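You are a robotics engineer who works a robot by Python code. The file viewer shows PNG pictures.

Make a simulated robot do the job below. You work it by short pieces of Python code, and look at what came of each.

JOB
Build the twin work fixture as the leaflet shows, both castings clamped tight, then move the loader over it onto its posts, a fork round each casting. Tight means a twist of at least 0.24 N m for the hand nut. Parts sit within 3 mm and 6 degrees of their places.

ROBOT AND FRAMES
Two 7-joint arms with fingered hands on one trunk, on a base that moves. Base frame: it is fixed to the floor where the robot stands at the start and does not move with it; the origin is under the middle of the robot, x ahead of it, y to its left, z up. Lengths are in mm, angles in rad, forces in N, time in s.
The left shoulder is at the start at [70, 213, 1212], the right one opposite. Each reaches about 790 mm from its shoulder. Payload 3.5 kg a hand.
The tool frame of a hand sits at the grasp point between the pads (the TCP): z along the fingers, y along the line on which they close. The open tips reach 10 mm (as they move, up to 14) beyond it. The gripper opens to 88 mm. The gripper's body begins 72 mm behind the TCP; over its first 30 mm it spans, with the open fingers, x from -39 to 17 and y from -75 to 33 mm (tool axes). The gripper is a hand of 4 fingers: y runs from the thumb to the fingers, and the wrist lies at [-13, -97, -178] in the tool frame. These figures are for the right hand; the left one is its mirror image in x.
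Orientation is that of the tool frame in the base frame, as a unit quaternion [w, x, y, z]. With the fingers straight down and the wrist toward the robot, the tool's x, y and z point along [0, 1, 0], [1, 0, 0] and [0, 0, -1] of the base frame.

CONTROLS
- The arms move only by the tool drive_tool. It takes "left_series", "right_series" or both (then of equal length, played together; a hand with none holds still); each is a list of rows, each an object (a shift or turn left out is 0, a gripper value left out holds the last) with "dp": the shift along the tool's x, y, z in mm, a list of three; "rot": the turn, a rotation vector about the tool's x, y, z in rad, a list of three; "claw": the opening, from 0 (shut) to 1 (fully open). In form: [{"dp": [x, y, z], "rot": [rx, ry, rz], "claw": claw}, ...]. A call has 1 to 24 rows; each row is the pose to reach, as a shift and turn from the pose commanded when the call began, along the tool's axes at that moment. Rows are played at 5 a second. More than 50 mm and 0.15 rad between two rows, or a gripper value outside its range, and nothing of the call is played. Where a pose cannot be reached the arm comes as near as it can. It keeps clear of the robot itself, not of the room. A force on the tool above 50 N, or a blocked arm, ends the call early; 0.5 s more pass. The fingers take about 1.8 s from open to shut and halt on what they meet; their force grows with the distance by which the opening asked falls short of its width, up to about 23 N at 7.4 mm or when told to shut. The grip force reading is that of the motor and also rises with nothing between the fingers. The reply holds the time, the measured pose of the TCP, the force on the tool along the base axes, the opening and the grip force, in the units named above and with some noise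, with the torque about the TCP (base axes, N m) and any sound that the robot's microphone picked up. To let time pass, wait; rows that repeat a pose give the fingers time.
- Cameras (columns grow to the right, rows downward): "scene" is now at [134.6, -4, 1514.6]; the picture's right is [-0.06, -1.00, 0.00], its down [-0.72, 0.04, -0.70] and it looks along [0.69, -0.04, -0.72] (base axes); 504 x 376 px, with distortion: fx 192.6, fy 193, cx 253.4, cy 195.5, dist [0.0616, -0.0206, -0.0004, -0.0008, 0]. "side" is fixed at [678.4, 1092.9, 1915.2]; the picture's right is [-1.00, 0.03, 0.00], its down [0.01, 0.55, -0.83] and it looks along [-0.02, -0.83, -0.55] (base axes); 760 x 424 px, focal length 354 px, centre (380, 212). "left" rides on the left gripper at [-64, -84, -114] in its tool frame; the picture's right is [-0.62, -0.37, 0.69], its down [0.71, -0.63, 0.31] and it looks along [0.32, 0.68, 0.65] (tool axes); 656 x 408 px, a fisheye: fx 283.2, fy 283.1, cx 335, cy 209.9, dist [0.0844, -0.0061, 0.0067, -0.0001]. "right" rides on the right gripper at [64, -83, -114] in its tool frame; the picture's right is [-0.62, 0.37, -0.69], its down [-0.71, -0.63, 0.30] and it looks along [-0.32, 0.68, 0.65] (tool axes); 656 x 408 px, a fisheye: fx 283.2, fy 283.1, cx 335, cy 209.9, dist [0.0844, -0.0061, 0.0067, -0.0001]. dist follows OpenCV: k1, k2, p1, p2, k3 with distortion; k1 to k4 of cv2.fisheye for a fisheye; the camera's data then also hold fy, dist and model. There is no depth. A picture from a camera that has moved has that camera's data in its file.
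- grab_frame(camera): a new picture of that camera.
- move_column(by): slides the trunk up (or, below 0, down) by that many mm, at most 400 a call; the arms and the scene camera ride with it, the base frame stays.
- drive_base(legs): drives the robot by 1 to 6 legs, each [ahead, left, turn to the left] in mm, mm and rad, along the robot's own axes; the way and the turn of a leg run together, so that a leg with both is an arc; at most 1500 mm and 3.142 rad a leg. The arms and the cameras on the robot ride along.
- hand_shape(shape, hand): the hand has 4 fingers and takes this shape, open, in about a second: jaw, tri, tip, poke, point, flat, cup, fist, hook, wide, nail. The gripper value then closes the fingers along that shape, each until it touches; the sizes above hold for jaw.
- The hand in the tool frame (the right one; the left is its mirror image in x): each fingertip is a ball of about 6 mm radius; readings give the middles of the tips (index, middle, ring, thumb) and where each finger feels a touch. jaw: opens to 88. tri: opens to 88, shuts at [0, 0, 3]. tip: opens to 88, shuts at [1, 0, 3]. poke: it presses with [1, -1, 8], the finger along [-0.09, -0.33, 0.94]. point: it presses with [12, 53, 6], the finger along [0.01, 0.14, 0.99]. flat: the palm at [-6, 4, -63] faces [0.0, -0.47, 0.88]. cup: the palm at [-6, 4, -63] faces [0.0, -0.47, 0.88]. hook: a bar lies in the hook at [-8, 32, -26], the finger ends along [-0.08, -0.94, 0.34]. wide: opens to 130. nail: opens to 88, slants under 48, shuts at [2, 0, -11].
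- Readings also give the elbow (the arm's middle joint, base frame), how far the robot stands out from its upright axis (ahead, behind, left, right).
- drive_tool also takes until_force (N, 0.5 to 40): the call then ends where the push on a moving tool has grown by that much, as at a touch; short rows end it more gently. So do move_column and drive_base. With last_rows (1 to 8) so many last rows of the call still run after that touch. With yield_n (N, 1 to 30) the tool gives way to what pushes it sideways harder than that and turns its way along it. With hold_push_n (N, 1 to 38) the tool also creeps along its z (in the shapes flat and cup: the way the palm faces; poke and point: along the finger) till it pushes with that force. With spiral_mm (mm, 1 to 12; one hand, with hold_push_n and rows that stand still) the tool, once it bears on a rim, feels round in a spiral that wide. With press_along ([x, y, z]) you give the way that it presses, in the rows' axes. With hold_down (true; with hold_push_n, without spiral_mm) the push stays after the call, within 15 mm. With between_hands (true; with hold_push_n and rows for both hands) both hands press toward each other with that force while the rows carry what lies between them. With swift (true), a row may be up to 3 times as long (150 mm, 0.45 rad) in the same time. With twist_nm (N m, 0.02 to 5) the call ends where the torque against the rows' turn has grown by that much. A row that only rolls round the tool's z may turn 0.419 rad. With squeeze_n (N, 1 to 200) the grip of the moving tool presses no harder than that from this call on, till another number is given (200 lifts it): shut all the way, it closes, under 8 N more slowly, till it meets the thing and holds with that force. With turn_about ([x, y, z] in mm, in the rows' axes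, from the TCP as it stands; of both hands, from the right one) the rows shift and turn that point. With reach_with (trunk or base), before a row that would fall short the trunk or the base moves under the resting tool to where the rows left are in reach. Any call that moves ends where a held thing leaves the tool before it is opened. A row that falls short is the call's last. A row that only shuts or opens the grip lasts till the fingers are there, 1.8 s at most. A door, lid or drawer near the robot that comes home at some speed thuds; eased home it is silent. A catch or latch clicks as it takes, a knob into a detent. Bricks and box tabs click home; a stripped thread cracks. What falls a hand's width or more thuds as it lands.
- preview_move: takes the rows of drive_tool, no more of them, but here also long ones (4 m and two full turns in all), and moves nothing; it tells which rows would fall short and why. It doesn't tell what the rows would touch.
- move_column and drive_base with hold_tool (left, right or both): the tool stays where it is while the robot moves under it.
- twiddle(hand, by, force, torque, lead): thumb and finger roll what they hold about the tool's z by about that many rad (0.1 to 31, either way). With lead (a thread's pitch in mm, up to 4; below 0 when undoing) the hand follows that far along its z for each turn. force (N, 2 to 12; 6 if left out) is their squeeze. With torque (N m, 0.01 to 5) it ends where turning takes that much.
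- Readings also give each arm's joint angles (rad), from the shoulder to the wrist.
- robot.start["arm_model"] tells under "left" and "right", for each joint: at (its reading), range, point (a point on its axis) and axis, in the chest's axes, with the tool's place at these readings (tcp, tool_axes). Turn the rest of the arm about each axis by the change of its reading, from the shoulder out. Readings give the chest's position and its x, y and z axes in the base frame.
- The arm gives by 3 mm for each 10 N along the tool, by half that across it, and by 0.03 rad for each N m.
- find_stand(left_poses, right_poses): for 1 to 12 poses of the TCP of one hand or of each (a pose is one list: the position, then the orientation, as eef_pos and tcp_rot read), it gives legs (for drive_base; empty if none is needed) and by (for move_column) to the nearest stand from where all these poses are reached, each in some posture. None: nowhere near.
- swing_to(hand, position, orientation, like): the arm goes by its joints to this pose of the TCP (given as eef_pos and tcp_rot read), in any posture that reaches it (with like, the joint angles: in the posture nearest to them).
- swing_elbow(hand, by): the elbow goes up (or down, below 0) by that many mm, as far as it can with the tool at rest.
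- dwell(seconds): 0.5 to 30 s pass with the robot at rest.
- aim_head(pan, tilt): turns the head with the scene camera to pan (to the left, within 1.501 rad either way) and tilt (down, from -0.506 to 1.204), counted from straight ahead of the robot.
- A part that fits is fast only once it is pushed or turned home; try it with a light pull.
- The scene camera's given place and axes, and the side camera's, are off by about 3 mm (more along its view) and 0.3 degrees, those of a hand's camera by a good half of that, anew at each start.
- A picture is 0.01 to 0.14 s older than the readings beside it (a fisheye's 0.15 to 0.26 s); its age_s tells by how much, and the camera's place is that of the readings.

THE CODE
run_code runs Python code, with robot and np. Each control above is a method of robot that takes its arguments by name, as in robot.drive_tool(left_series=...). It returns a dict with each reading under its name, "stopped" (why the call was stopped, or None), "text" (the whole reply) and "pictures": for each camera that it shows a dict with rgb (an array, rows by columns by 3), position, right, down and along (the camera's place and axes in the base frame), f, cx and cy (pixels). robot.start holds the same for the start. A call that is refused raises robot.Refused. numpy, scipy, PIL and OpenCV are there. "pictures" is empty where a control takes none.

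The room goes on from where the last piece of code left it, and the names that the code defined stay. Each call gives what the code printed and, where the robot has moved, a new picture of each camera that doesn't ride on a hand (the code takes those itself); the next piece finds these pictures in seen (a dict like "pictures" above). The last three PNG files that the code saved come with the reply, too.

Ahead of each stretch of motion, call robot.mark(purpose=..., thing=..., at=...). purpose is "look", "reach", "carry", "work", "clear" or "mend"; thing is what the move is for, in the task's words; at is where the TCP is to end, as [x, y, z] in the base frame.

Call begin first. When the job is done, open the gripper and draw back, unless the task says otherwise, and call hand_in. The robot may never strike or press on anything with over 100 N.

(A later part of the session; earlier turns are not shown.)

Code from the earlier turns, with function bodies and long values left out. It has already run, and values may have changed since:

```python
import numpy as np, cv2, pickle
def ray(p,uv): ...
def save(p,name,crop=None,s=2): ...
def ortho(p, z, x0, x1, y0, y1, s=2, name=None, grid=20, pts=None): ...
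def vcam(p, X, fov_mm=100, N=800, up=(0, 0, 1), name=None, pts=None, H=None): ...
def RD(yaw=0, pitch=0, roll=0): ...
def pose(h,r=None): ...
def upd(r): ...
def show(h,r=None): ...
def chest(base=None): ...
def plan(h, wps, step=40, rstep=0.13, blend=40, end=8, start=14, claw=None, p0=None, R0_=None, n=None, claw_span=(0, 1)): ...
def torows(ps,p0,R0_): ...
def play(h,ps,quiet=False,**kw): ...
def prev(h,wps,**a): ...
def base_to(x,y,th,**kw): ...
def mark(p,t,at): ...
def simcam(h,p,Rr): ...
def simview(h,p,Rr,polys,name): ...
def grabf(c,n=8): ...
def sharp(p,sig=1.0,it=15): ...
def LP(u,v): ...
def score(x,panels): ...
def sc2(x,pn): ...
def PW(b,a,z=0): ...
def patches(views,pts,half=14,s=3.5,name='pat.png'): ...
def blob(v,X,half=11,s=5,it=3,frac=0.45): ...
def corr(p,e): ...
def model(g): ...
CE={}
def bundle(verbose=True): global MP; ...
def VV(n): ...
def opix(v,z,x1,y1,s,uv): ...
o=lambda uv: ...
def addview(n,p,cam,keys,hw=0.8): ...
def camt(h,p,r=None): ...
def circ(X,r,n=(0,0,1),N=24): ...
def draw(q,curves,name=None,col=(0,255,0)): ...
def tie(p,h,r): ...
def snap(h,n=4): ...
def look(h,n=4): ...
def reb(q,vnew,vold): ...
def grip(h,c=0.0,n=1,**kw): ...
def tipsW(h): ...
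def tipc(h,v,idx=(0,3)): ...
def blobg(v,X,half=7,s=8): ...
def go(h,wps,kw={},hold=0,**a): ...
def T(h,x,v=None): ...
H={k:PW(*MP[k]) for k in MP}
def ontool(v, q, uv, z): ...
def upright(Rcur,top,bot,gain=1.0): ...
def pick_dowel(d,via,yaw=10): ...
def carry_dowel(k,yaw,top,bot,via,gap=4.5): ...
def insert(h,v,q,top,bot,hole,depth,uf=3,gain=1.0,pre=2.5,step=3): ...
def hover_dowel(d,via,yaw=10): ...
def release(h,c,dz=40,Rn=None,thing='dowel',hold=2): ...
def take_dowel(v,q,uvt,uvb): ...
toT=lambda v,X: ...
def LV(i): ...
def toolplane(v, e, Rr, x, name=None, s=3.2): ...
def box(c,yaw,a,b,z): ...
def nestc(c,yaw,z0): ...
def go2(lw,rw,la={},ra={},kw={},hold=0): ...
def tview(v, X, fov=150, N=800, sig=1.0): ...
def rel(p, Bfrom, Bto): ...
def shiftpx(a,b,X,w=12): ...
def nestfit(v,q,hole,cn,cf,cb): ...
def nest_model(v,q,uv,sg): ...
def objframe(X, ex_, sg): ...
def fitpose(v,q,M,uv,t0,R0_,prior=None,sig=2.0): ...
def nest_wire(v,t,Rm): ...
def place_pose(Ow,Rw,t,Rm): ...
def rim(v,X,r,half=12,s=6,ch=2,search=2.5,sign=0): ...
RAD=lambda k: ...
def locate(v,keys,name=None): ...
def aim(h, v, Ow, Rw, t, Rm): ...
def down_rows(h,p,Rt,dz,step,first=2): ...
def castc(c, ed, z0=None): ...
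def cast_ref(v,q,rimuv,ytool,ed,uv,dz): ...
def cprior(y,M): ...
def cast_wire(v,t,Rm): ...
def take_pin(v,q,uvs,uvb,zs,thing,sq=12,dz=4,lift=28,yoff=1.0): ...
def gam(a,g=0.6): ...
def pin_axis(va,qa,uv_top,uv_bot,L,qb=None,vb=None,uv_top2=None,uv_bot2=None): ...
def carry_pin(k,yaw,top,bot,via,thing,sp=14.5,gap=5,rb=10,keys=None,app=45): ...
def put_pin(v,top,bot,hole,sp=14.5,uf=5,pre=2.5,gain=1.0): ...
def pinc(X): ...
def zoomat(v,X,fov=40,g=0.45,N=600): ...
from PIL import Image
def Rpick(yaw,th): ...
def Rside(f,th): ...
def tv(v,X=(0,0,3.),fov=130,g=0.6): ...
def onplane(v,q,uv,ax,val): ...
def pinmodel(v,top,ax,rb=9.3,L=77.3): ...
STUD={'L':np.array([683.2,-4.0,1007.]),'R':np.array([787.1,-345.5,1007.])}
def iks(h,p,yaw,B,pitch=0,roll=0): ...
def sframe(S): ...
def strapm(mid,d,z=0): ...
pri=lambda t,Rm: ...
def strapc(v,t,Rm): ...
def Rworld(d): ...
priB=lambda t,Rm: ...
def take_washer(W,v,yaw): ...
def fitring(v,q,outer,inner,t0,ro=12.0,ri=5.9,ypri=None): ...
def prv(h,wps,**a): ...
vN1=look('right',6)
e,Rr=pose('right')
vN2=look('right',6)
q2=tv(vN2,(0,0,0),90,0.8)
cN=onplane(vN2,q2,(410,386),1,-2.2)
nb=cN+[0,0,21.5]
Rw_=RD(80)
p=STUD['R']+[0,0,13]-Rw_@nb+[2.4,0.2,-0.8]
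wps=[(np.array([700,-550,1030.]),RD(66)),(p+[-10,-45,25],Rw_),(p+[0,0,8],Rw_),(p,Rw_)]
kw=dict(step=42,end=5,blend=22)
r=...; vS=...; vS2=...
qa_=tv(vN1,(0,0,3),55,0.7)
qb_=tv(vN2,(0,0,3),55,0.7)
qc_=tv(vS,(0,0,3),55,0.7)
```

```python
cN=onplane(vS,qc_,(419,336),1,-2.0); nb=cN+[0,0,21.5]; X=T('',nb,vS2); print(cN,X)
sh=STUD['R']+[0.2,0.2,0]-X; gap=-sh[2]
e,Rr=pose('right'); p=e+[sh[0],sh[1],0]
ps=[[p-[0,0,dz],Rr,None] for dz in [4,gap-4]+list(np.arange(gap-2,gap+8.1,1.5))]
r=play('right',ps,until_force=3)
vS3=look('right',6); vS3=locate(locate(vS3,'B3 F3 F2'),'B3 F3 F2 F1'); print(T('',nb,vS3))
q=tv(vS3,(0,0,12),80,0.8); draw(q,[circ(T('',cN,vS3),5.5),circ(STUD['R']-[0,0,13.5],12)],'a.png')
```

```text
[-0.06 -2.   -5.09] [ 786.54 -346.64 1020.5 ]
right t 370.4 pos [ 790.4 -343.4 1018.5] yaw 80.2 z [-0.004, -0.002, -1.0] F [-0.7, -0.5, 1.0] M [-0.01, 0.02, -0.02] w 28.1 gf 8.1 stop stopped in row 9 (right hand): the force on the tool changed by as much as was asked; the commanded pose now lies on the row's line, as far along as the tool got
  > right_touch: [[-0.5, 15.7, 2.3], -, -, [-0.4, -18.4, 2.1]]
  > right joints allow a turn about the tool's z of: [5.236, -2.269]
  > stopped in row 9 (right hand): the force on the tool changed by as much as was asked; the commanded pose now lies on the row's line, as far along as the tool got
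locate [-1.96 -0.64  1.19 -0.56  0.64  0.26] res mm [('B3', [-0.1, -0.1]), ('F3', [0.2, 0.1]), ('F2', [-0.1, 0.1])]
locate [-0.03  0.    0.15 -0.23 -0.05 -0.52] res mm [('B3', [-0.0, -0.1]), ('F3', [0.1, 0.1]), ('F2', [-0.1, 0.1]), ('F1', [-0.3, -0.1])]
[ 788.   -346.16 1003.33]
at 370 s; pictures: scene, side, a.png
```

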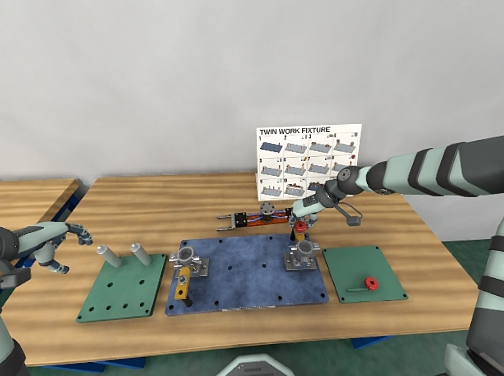

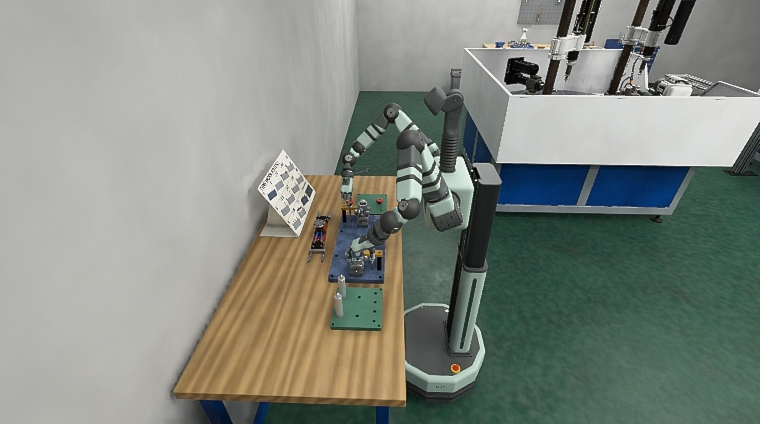

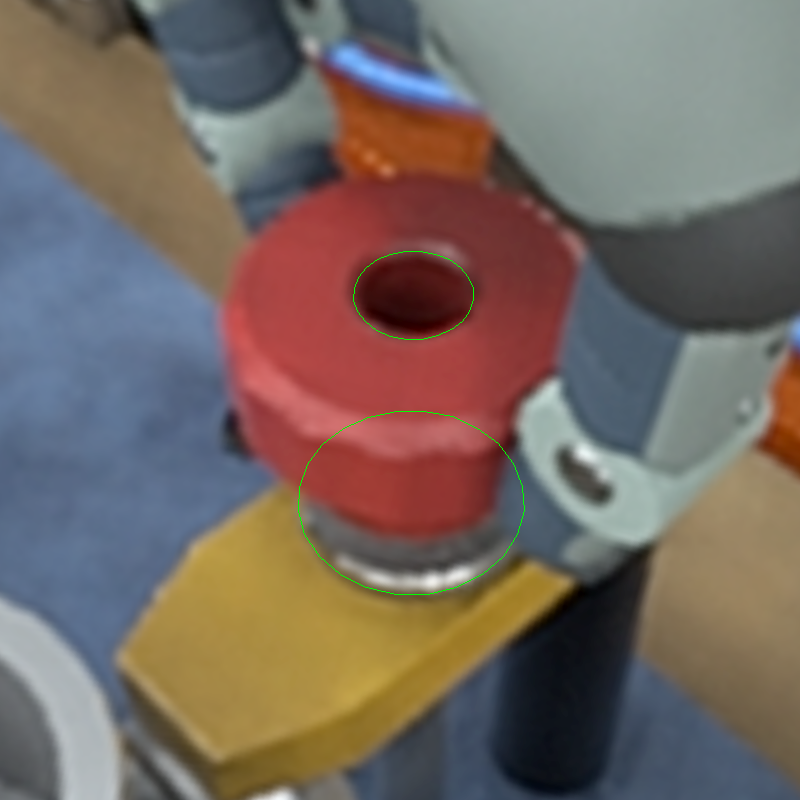

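```python
mark('work','hand nut',STUD['R']+[0,0,2])
r=upd(robot.twiddle(hand='right',by=6.3,force=6,lead=1.5,torque=0.3)); print(r['text'])
def nutcheck(st,keys,name='a.png'):
    v=look('right',6); v=locate(locate(v,keys),keys)
    q=vcam(sharp(v,0.8,8),STUD[st]+[0,0,5],80,800); q['rgb']=gam(q['rgb'],0.8)
    draw(q,[circ(STUD[st]+[0,0,8],5.5),circ(STUD[st]+[0,0,18],5.5),circ(STUD[st]-[0,0,13.5],12)],name); return v,q
v_,q_=nutcheck('R','B3 F3 F2 F1')
```

```text
clock: 392.9
left_eef_pos: [716.7, 189.3, 1119.5]
left_tcp_rot: [0.0, 0.768, 0.641, 0.001]
left_wrist_force: [0.8, 0.4, -0.2]
left_moment: [0.05, 0.0, 0.01]
left_grip_width: 49.9
left_finger_force: 0.0
left_shape: tri
left_fingertips: [[-7.7, 29.8, 4.3], [7.3, 30.3, 3.1], [21.4, -6.2, -46.5], [0.6, -31.0, 2.7]]
left_joint angles: [2.684, -0.138, -1.237, 2.346, -1.124, -0.194, -0.681]
left_elbow: [552.7, 36.5, 1471.3]
right_eef_pos: [791.0, -343.4, 1018.0]
right_tcp_rot: [-0.002, 0.086, 0.996, -0.001]
right_wrist_force: [0.1, -0.2, 0.1]
right_moment: [0.04, -0.02, -0.01]
right_grip_width: 36.7
right_finger_force: 0.1
right_shape: tip
right_fingertips: [[5.2, 23.6, 3.9], [-6.3, -2.6, -43.2], [-21.4, -5.1, -49.0], [-5.1, -26.0, 3.4]]
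right_joint angles: [2.429, 0.419, 0.117, 1.831, -0.309, -0.614, -1.47]
right_elbow: [581.1, -499.7, 1399.3]
trunk travel left (down, up): [-774.0, 66.0]
robot x, y, heading: [328.4, -153.3, -0.064]
stands out: [515.0, 265.0, 440.0, 396.0]
chest position: [334.7, -152.3, 1210.7]
chest axes: [[0.998, -0.0632, -0.0028], [0.0632, 0.998, 0.0], [0.0028, -0.0002, 1.0]]
head pan, tilt: [-0.061, 0.798]
fingers rolled: 6.248
strokes: 11
locate [-2.89 -0.95 -0.04 -0.61  0.81  0.19] res mm [('B3', [0.0, -0.1]), ('F3', [0.1, 0.1]), ('F2', [-0.1, 0.1]), ('F1', [-0.0, -0.1])]
locate [-0.04 -0.02  0.01 -0.02  0.   -0.18] res mm [('B3', [0.0, -0.1]), ('F3', [0.1, 0.0]), ('F2', [-0.1, 0.1]), ('F1', [-0.1, -0.1])]
at 393 s; pictures: scene, side, a.png
```

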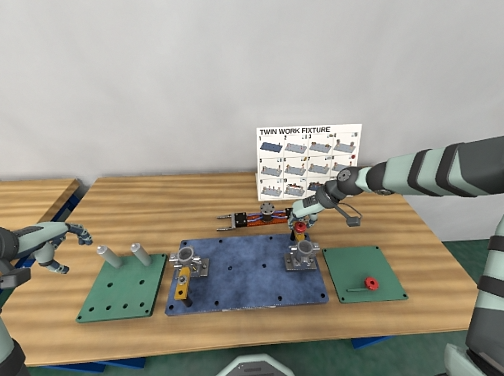

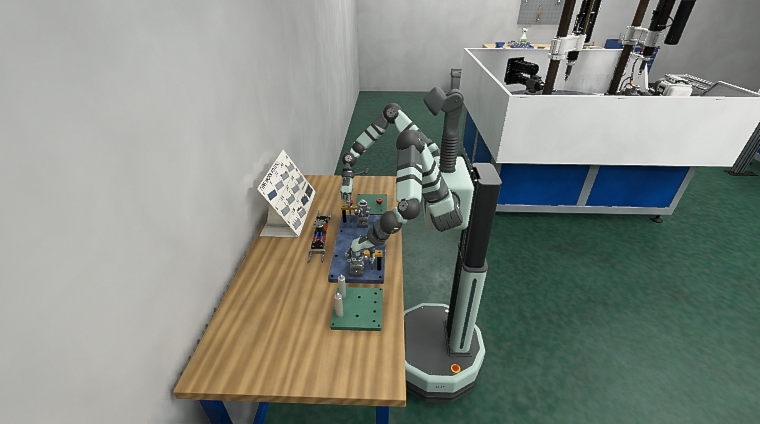

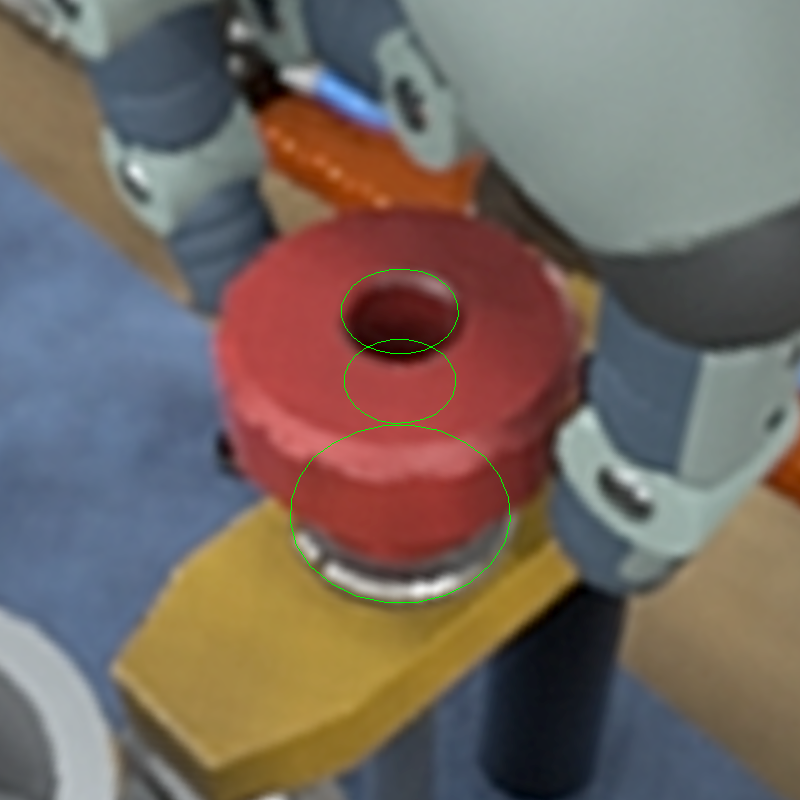

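```python
import time
t0=time.time()
def tw(by,force=6,torque=0.3,lead=1.5):
    r=upd(robot.twiddle(hand='right',by=by,force=force,lead=lead,torque=torque))
    L=r['text'].split('\n'); i=[k for k,l in enumerate(L) if l.startswith('head pan')][0]
    print(r['clock'],r['right_eef_pos'],r['right_wrist_force'],r['right_moment'],r['right_grip_width'],L[i+1:],r['stopped']); return r
def nuttop(st,q,uv):
    o=q['position']; d=ray(q,uv)[0]; S=STUD[st]; t=((S-o)[:2]@d[:2])/(d[:2]@d[:2]); X=o+t*d; print('nut top',X,'lateral',np.linalg.norm((X-S)[:2])); return X
nuttop('R',q_,(402,320))
r=tw(17)
v_,q_=nutcheck('R','B3 F3 F2 F1'); print(time.time()-t0)
```

```text
nut top [ 787.83 -346.44 1023.69] lateral 0.18891127981876665
469.3 [782.7, -359.5, 1016.9] [-0.2, 0.9, -1.7] [-0.03, -0.02, -0.04] 62.6 ['fingers rolled: 15.952', 'strokes: 23'] None
locate [-2.62 -1.54  0.94 -0.35  0.74 -0.16] res mm [('B3', [-0.1, -0.0]), ('F3', [0.2, 0.1]), ('F2', [-0.1, 0.1]), ('F1', [-0.1, -0.2])]
locate [-0.07 -0.03  0.12 -0.09 -0.08 -0.19] res mm [('B3', [-0.0, -0.1]), ('F3', [0.1, 0.0]), ('F2', [-0.1, 0.2]), ('F1', [-0.1, -0.1])]
147.2540647983551
at 469 s; pictures: scene, side, a.png
```

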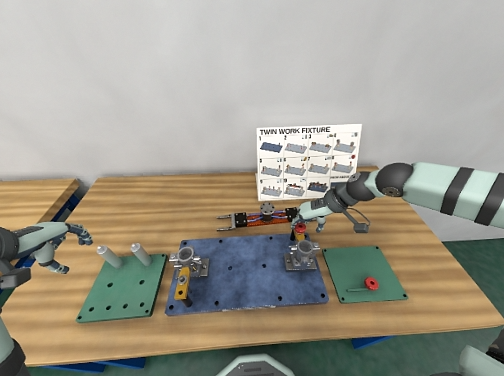

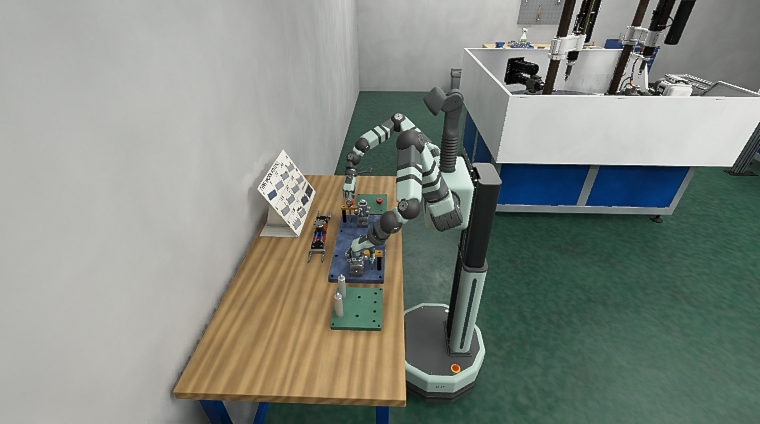

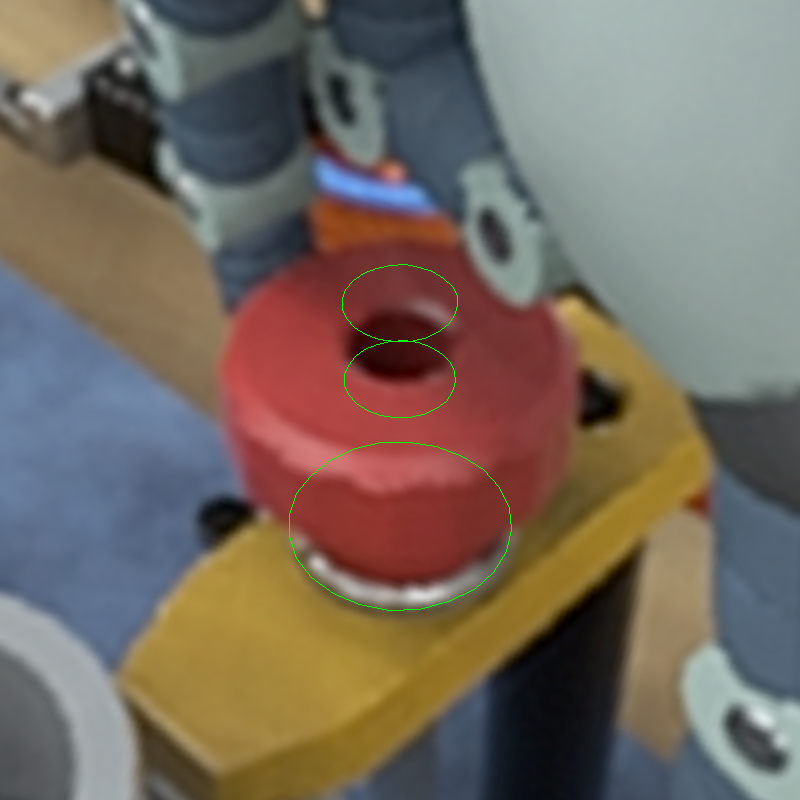

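```python
print(r['text']); nuttop('R',q_,(402,343)); print(toT(v_,STUD['R']+[0,0,6])); save(v_,'a.png')
```

```text
clock: 469.3
left_eef_pos: [716.6, 189.3, 1119.5]
left_tcp_rot: [-0.001, 0.768, 0.641, 0.0]
left_wrist_force: [0.4, -0.1, 0.2]
left_mean force: [0.18, 0.01, 0.01]
left_moment: [0.03, -0.01, 0.01]
left_grip_width: 49.9
left_finger_force: 0.0
left_shape: tri
left_fingertips: [[-7.7, 29.8, 4.3], [7.3, 30.3, 3.1], [21.4, -6.2, -46.5], [0.6, -31.0, 2.7]]
left_joint angles: [2.683, -0.138, -1.237, 2.346, -1.122, -0.194, -0.682]
left_elbow: [552.7, 36.5, 1471.3]
right_eef_pos: [782.7, -359.5, 1016.9]
right_tcp_rot: [0.004, 0.132, 0.991, 0.004]
right_wrist_force: [-0.2, 0.9, -1.7]
right_mean force: [0.15, 0.58, -0.18]
right_moment: [-0.03, -0.02, -0.04]
right_grip_width: 62.6
right_finger_force: 0.0
right_shape: tip
right_fingertips: [[-0.1, 38.0, 3.7], [-8.1, -3.2, -40.5], [-21.0, -5.5, -46.8], [0.5, -36.5, 3.0]]
right_touch: [[-1.3, 32.4, 2.9], -, -, -]
right_joint angles: [2.239, 0.895, 0.757, 1.894, 0.524, -0.517, -1.777]
right_elbow: [546.2, -595.2, 1319.0]
trunk travel left (down, up): [-774.0, 66.0]
robot x, y, heading: [328.5, -153.3, -0.064]
stands out: [509.0, 265.0, 440.0, 509.0]
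chest position: [334.7, -152.4, 1210.9]
chest axes: [[0.998, -0.063, -0.0028], [0.063, 0.998, 0.0001], [0.0028, -0.0003, 1.0]]
head pan, tilt: [-0.061, 0.798]
fingers rolled: 15.952
strokes: 23
nut top [ 787.83 -346.45 1019.77] lateral 0.19366493819465047
[-3.54 16.33  5.01]
at 469 s; pictures: a.png
```

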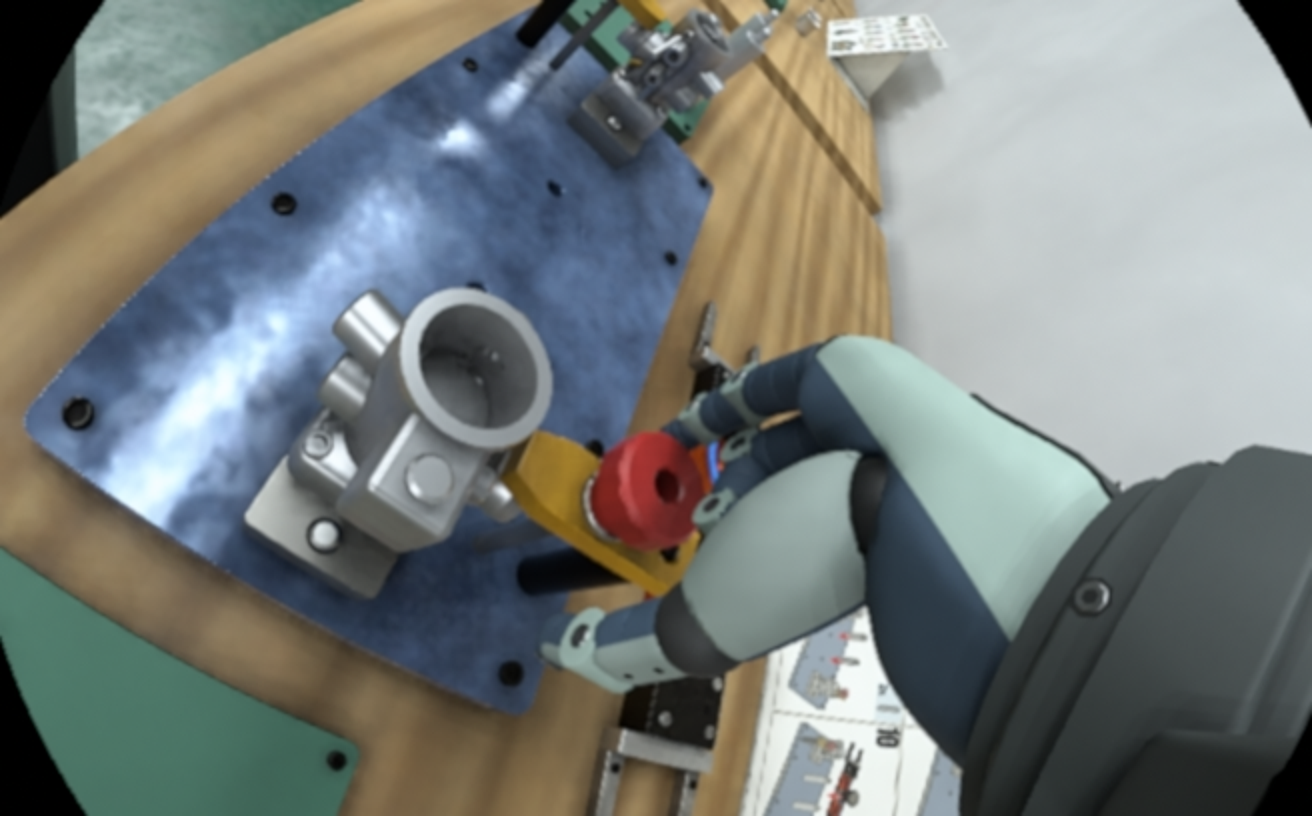

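```python
a=ortho(sharp(vS3,0.8,8),1007,690,830,-400,-290,4,None,20); b=ortho(sharp(v_,0.8,8),1007,690,830,-400,-290,4,None,20)
c=ortho(sharp(vS3,0.8,8),991,690,830,-400,-290,4,None,20); d=ortho(sharp(v_,0.8,8),991,690,830,-400,-290,4,None,20)
Image.fromarray(np.vstack([np.hstack([a,b]),np.hstack([c,d])])).save('a.png')
qz=vcam(sharp(v_,0.7,12),STUD['R']+[0,0,-8],50,800); qz['rgb']=gam(qz['rgb'],0.6)
draw(qz,[circ(np.r_[STUD['R'][:2],z],10.5,N=48) for z in (993.5,998.3)],'b.png')
# the nut's own shape, on the mat
top0=ontool(vN1,qa_,(425,354),-4.4); print(T('',top0,vN1))
draw(qa_,[circ(T('',top0+[0,0,h_],vN1),10.5,N=48) for h_ in (20,22,24)]+[circ(T('',top0+[0,0,h_],vN1),17.6,N=48) for h_ in (13,)],'c.png')
```

```text
[ 671.79 -594.5   908.69]
at 469 s; pictures: a.png, b.png, c.png
```

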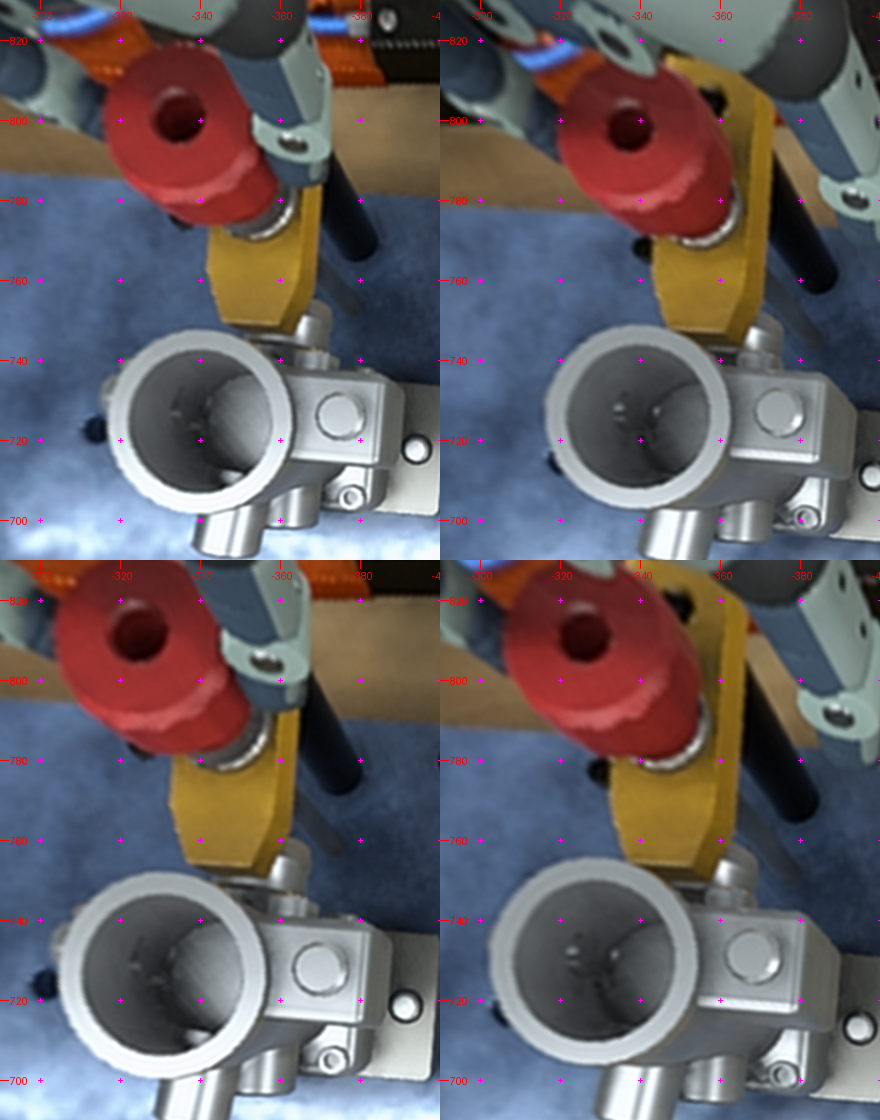

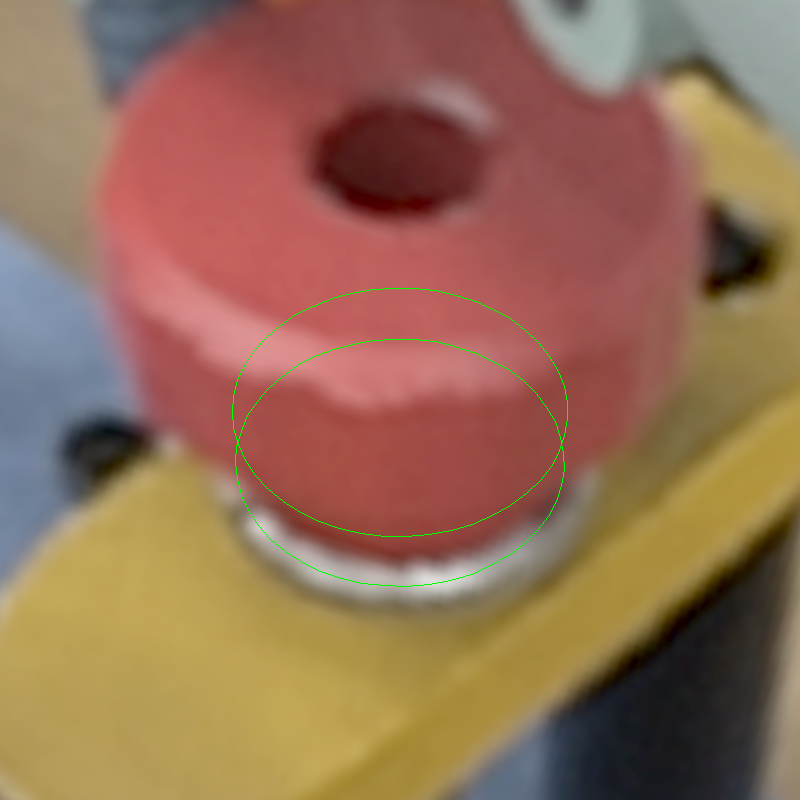

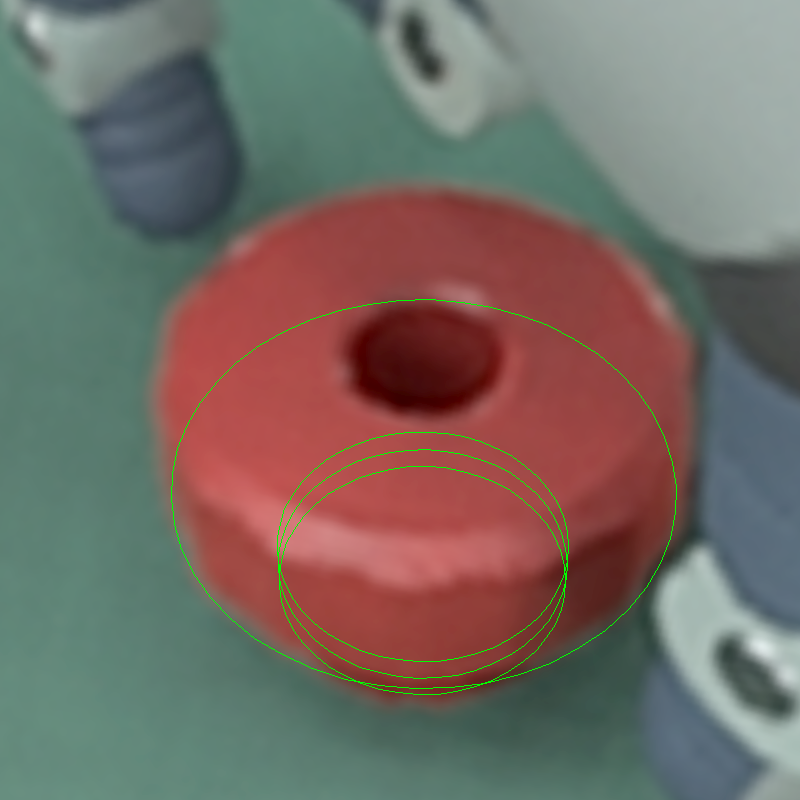

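```python
e,Rr=pose('right'); Rw_=RD(82)
p=np.r_[STUD['R'][:2]+[0.1,-0.1],1015.0]-Rw_@np.array([0,-1.2,0])+(e-v_['eef'])
mark('work','hand nut',p)
go('right',[(p,Rw_)],step=8,hold=1,claw=46/88,claw_span=(0.5,1),kw=dict(until_force=5))
r=upd(robot.twiddle(hand='right',by=9.0,force=6,lead=1.5))
L=r['text'].split('\n'); print(r['clock'],r['right_eef_pos'],r['right_grip_width'],L[-4:],r['stopped'])
v_,q_=nutcheck('R','B3 F3 F2 F1')
```

```text
right t 470.7 pos [ 788.6 -345.7 1013.6] yaw 81.9 z [0.004, -0.0, -1.0] F [0.2, -0.5, -0.3] M [0.0, 0.01, 0.0] w 56.9 gf 0.1 stop None
  > right joints allow a turn about the tool's z of: [5.411, -2.094]
528.5 [782.4, -361.5, 1020.8] 3.6 ['head pan, tilt: [-0.061, 0.798]', 'fingers rolled: 4.852', 'strokes: 6', 'stopped: the grip shut on nothing'] the grip shut on nothing
locate [-1.81 -2.9  -0.02 -0.53  0.78  0.8 ] res mm [('B3', [0.0, 0.1]), ('F3', [0.5, -0.2]), ('F2', [-5.4, -0.5]), ('F1', [2.1, -0.3])]
locate [-0.05 -0.12 -0.02  0.46  0.22  2.68] res mm [('B3', [-0.2, 0.0]), ('F3', [0.2, -0.8]), ('F2', [0.9, 3.8]), ('F1', [0.8, -0.5])]
at 529 s; pictures: scene, side, a.png
```

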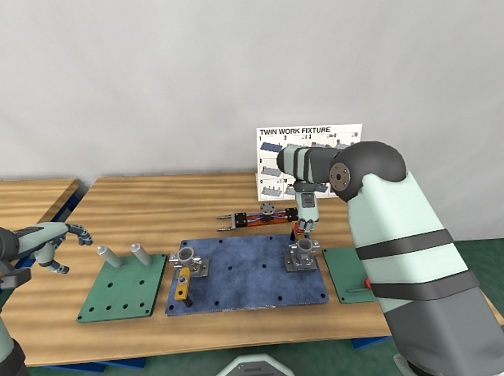

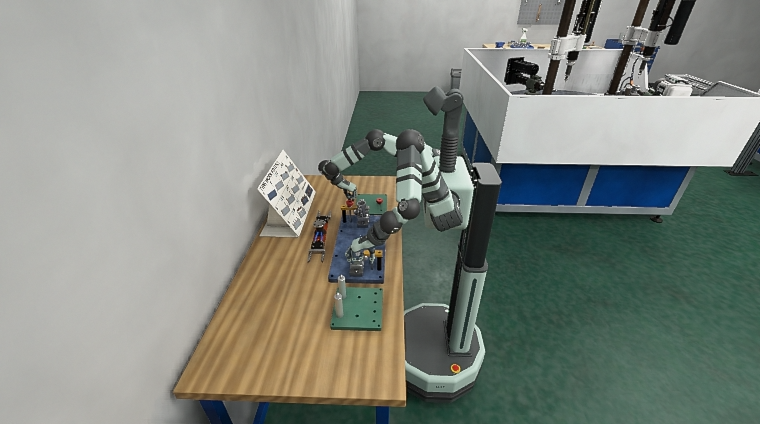

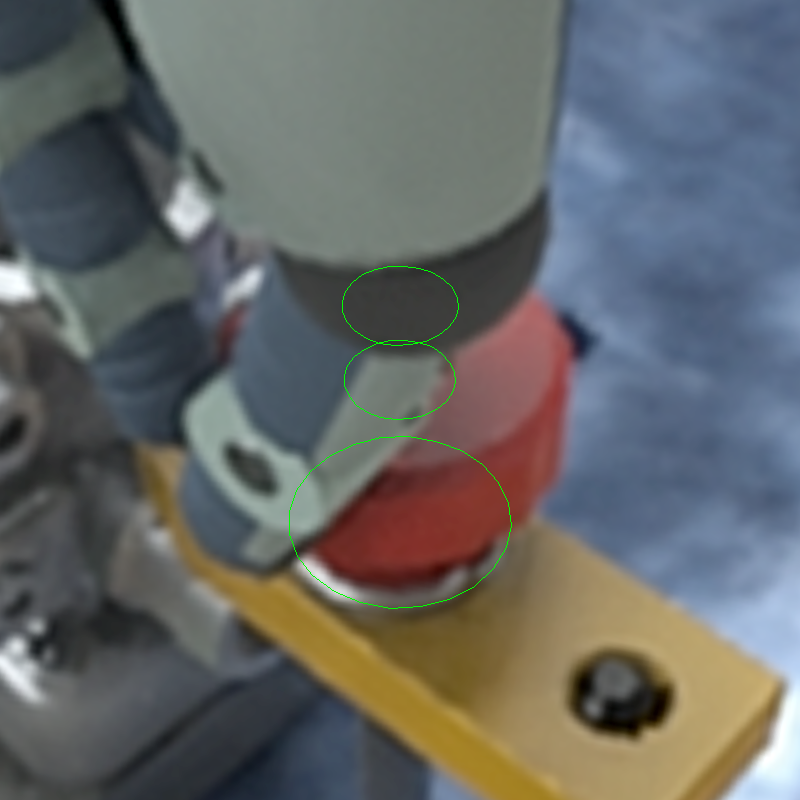

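```python
print(r['text']); show('right'); v=look('right',6); save(v,'a.png')
sd=corr(grabf('side',6),CE['side']); draw(vcam(sharp(sd,0.7,8),np.array([760,-345,990.]),300,700),[],'b.png')
sc=corr(grabf('scene',6),CE['scene']); draw(vcam(sharp(sc,0.7,8),np.array([760,-345,990.]),250,700),[],'c.png')
```

```text
clock: 528.5
left_eef_pos: [716.8, 189.4, 1119.4]
left_tcp_rot: [0.001, 0.767, 0.641, 0.001]
left_wrist_force: [0.9, -0.8, 0.3]
left_mean force: [0.09, -0.13, -0.02]
left_moment: [-0.02, 0.01, -0.05]
left_grip_width: 49.9
left_finger_force: 0.1
left_shape: tri
left_fingertips: [[-7.7, 29.8, 4.3], [7.3, 30.3, 3.1], [21.4, -6.2, -46.5], [0.6, -31.0, 2.7]]
left_joint angles: [2.683, -0.136, -1.237, 2.347, -1.122, -0.192, -0.684]
left_elbow: [553.7, 36.5, 1473.1]
right_eef_pos: [782.4, -361.5, 1020.8]
right_tcp_rot: [-0.016, -0.673, 0.739, 0.012]
right_wrist_force: [1.5, -5.3, 2.0]
right_mean force: [1.06, -5.98, 0.52]
right_moment: [-0.01, -0.02, -0.02]
right_grip_width: 3.6
right_finger_force: 11.5
right_shape: tip
right_fingertips: [[0.7, 10.6, 3.0], [-7.7, -2.8, -38.5], [-21.5, -6.2, -45.8], [2.9, -6.3, 3.4]]
right_touch: [-, -, -, [0.6, -4.9, 2.6]]
right_joint angles: [2.091, -0.122, 0.213, 1.157, 1.086, -1.627, 2.33]
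right_elbow: [657.2, -343.8, 1334.2]
trunk travel left (down, up): [-774.0, 66.0]
robot x, y, heading: [328.5, -153.2, -0.064]
stands out: [631.0, 265.0, 440.0, 272.0]
chest position: [335.3, -152.0, 1211.5]
chest axes: [[0.998, -0.0628, -0.0032], [0.0628, 0.998, 0.0002], [0.0032, -0.0004, 1.0]]
head pan, tilt: [-0.061, 0.798]
fingers rolled: 4.852
strokes: 6
stopped: the grip shut on nothing
right t 528.5 pos [ 782.4 -361.5 1020.8] yaw 174.6 z [-0.04, -0.004, -0.999] F [1.5, -5.3, 2.0] M [-0.01, -0.02, -0.02] w 3.6 gf 11.5 stop the grip shut on nothing
at 529 s; pictures: a.png, b.png, c.png
```

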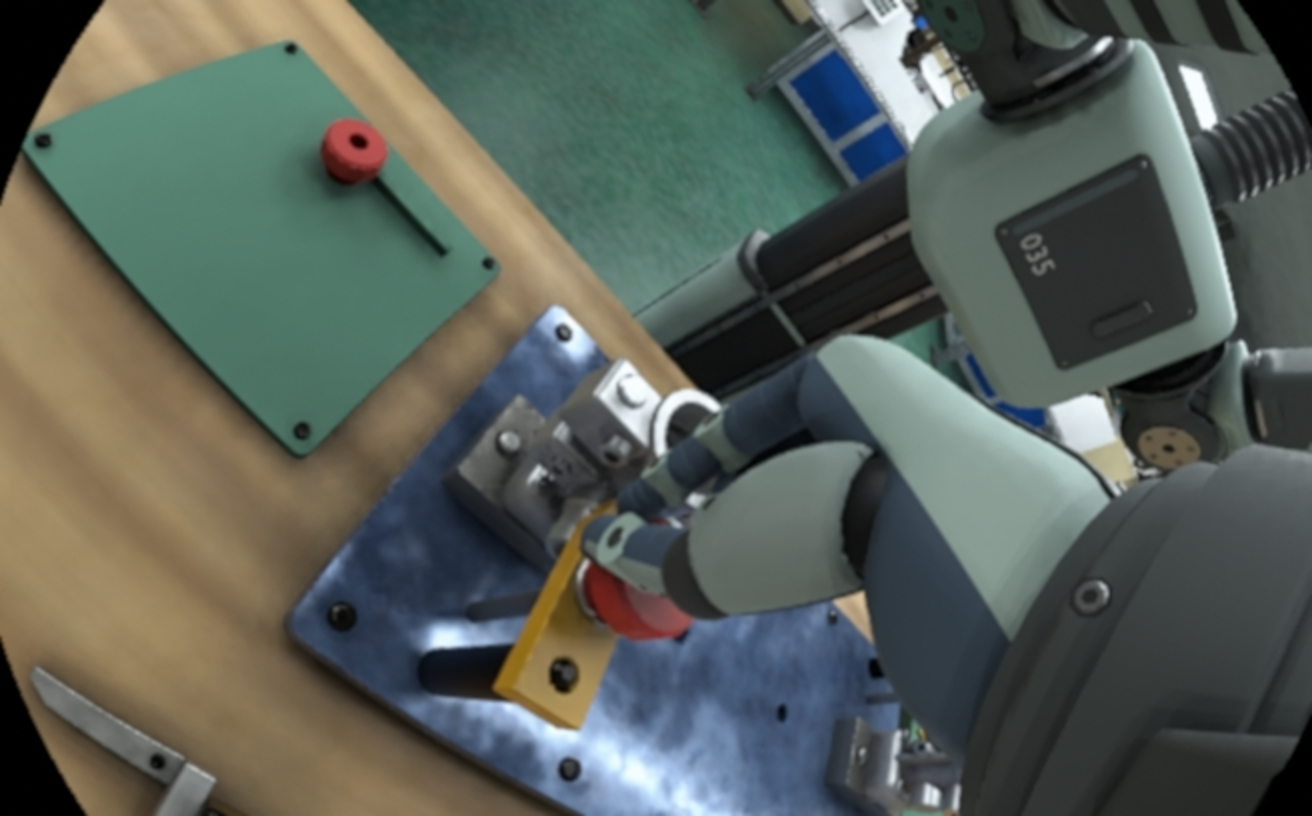

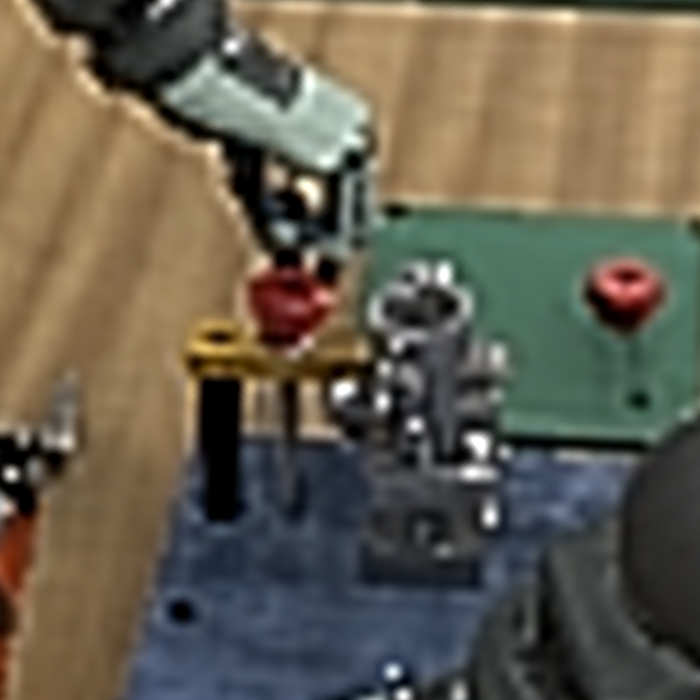

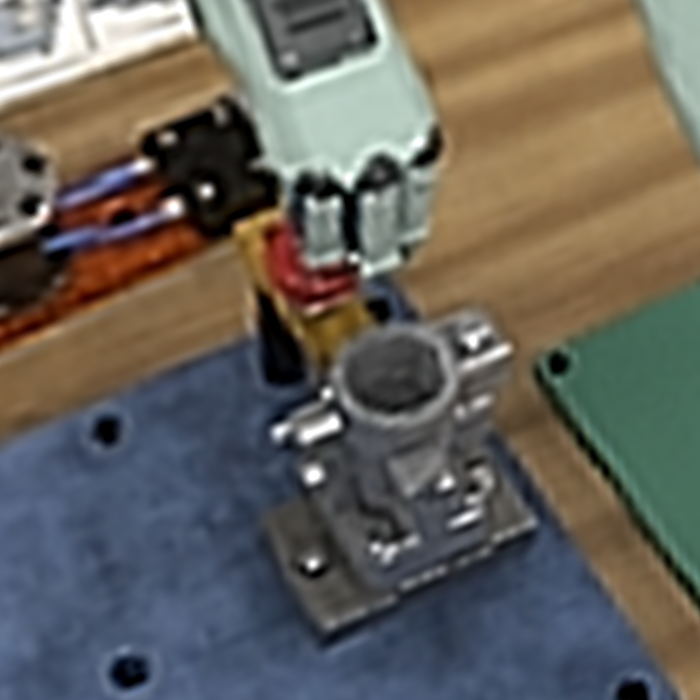

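```python
e,Rr=pose('right'); Y0=140
p=np.r_[STUD['R'][:2]+[1.2,1.0],1036.]
mark('mend','hand nut',p-[0,0,22])
wps=[(e+[0,-3,7],None),(e+[1,-2,18],RD(168)),(p,RD(Y0))]
if prv('right',wps,step=10,blend=5):
    r=go('right',wps,step=10,blend=5,hold=3,claw=44/88,claw_span=(0.3,0.6))
    print(r['right_joint angles'])
    v=look('right',6); save(v,'b.png')
    v_=locate(locate(v,'B3 F3'),'B3 F3'); print(v_['eef']-v['eef'])
    q_=vcam(sharp(v_,0.8,8),STUD['R']+[0,0,5],80,800); q_['rgb']=gam(q_['rgb'],0.8)
    draw(q_,[circ(STUD['R']+[0,0,8],5.5),circ(STUD['R']+[0,0,13],5.5),circ(STUD['R']-[0,0,13.5],12),circ(H['K1']+[0,0,88],4.5)],'a.png')
```

```text
6 every row is in reach
right t 531.2 pos [ 790.9 -342.9 1036.6] yaw 140.2 z [-0.004, -0.002, -1.0] F [0.5, -1.3, -1.1] M [0.04, 0.0, 0.02] w 44.0 gf 0.1 stop None
  > right joints allow a turn about the tool's z of: [0.0, -1.222]
[2.025, 0.271, 0.819, 1.141, 1.4, -1.285, 2.847]
locate [-3.18 -3.18 -0.07 -0.85  1.01  0.11] res mm [('B3', [0.1, 0.1]), ('F3', [0.1, -0.0])]
locate [-0.04 -0.06 -0.02 -0.05  0.06 -0.16] res mm [('B3', [0.0, 0.0]), ('F3', [0.0, -0.0])]
[-3.33 -3.35 -0.15]
at 531 s; pictures: scene, side, b.png, a.png
```

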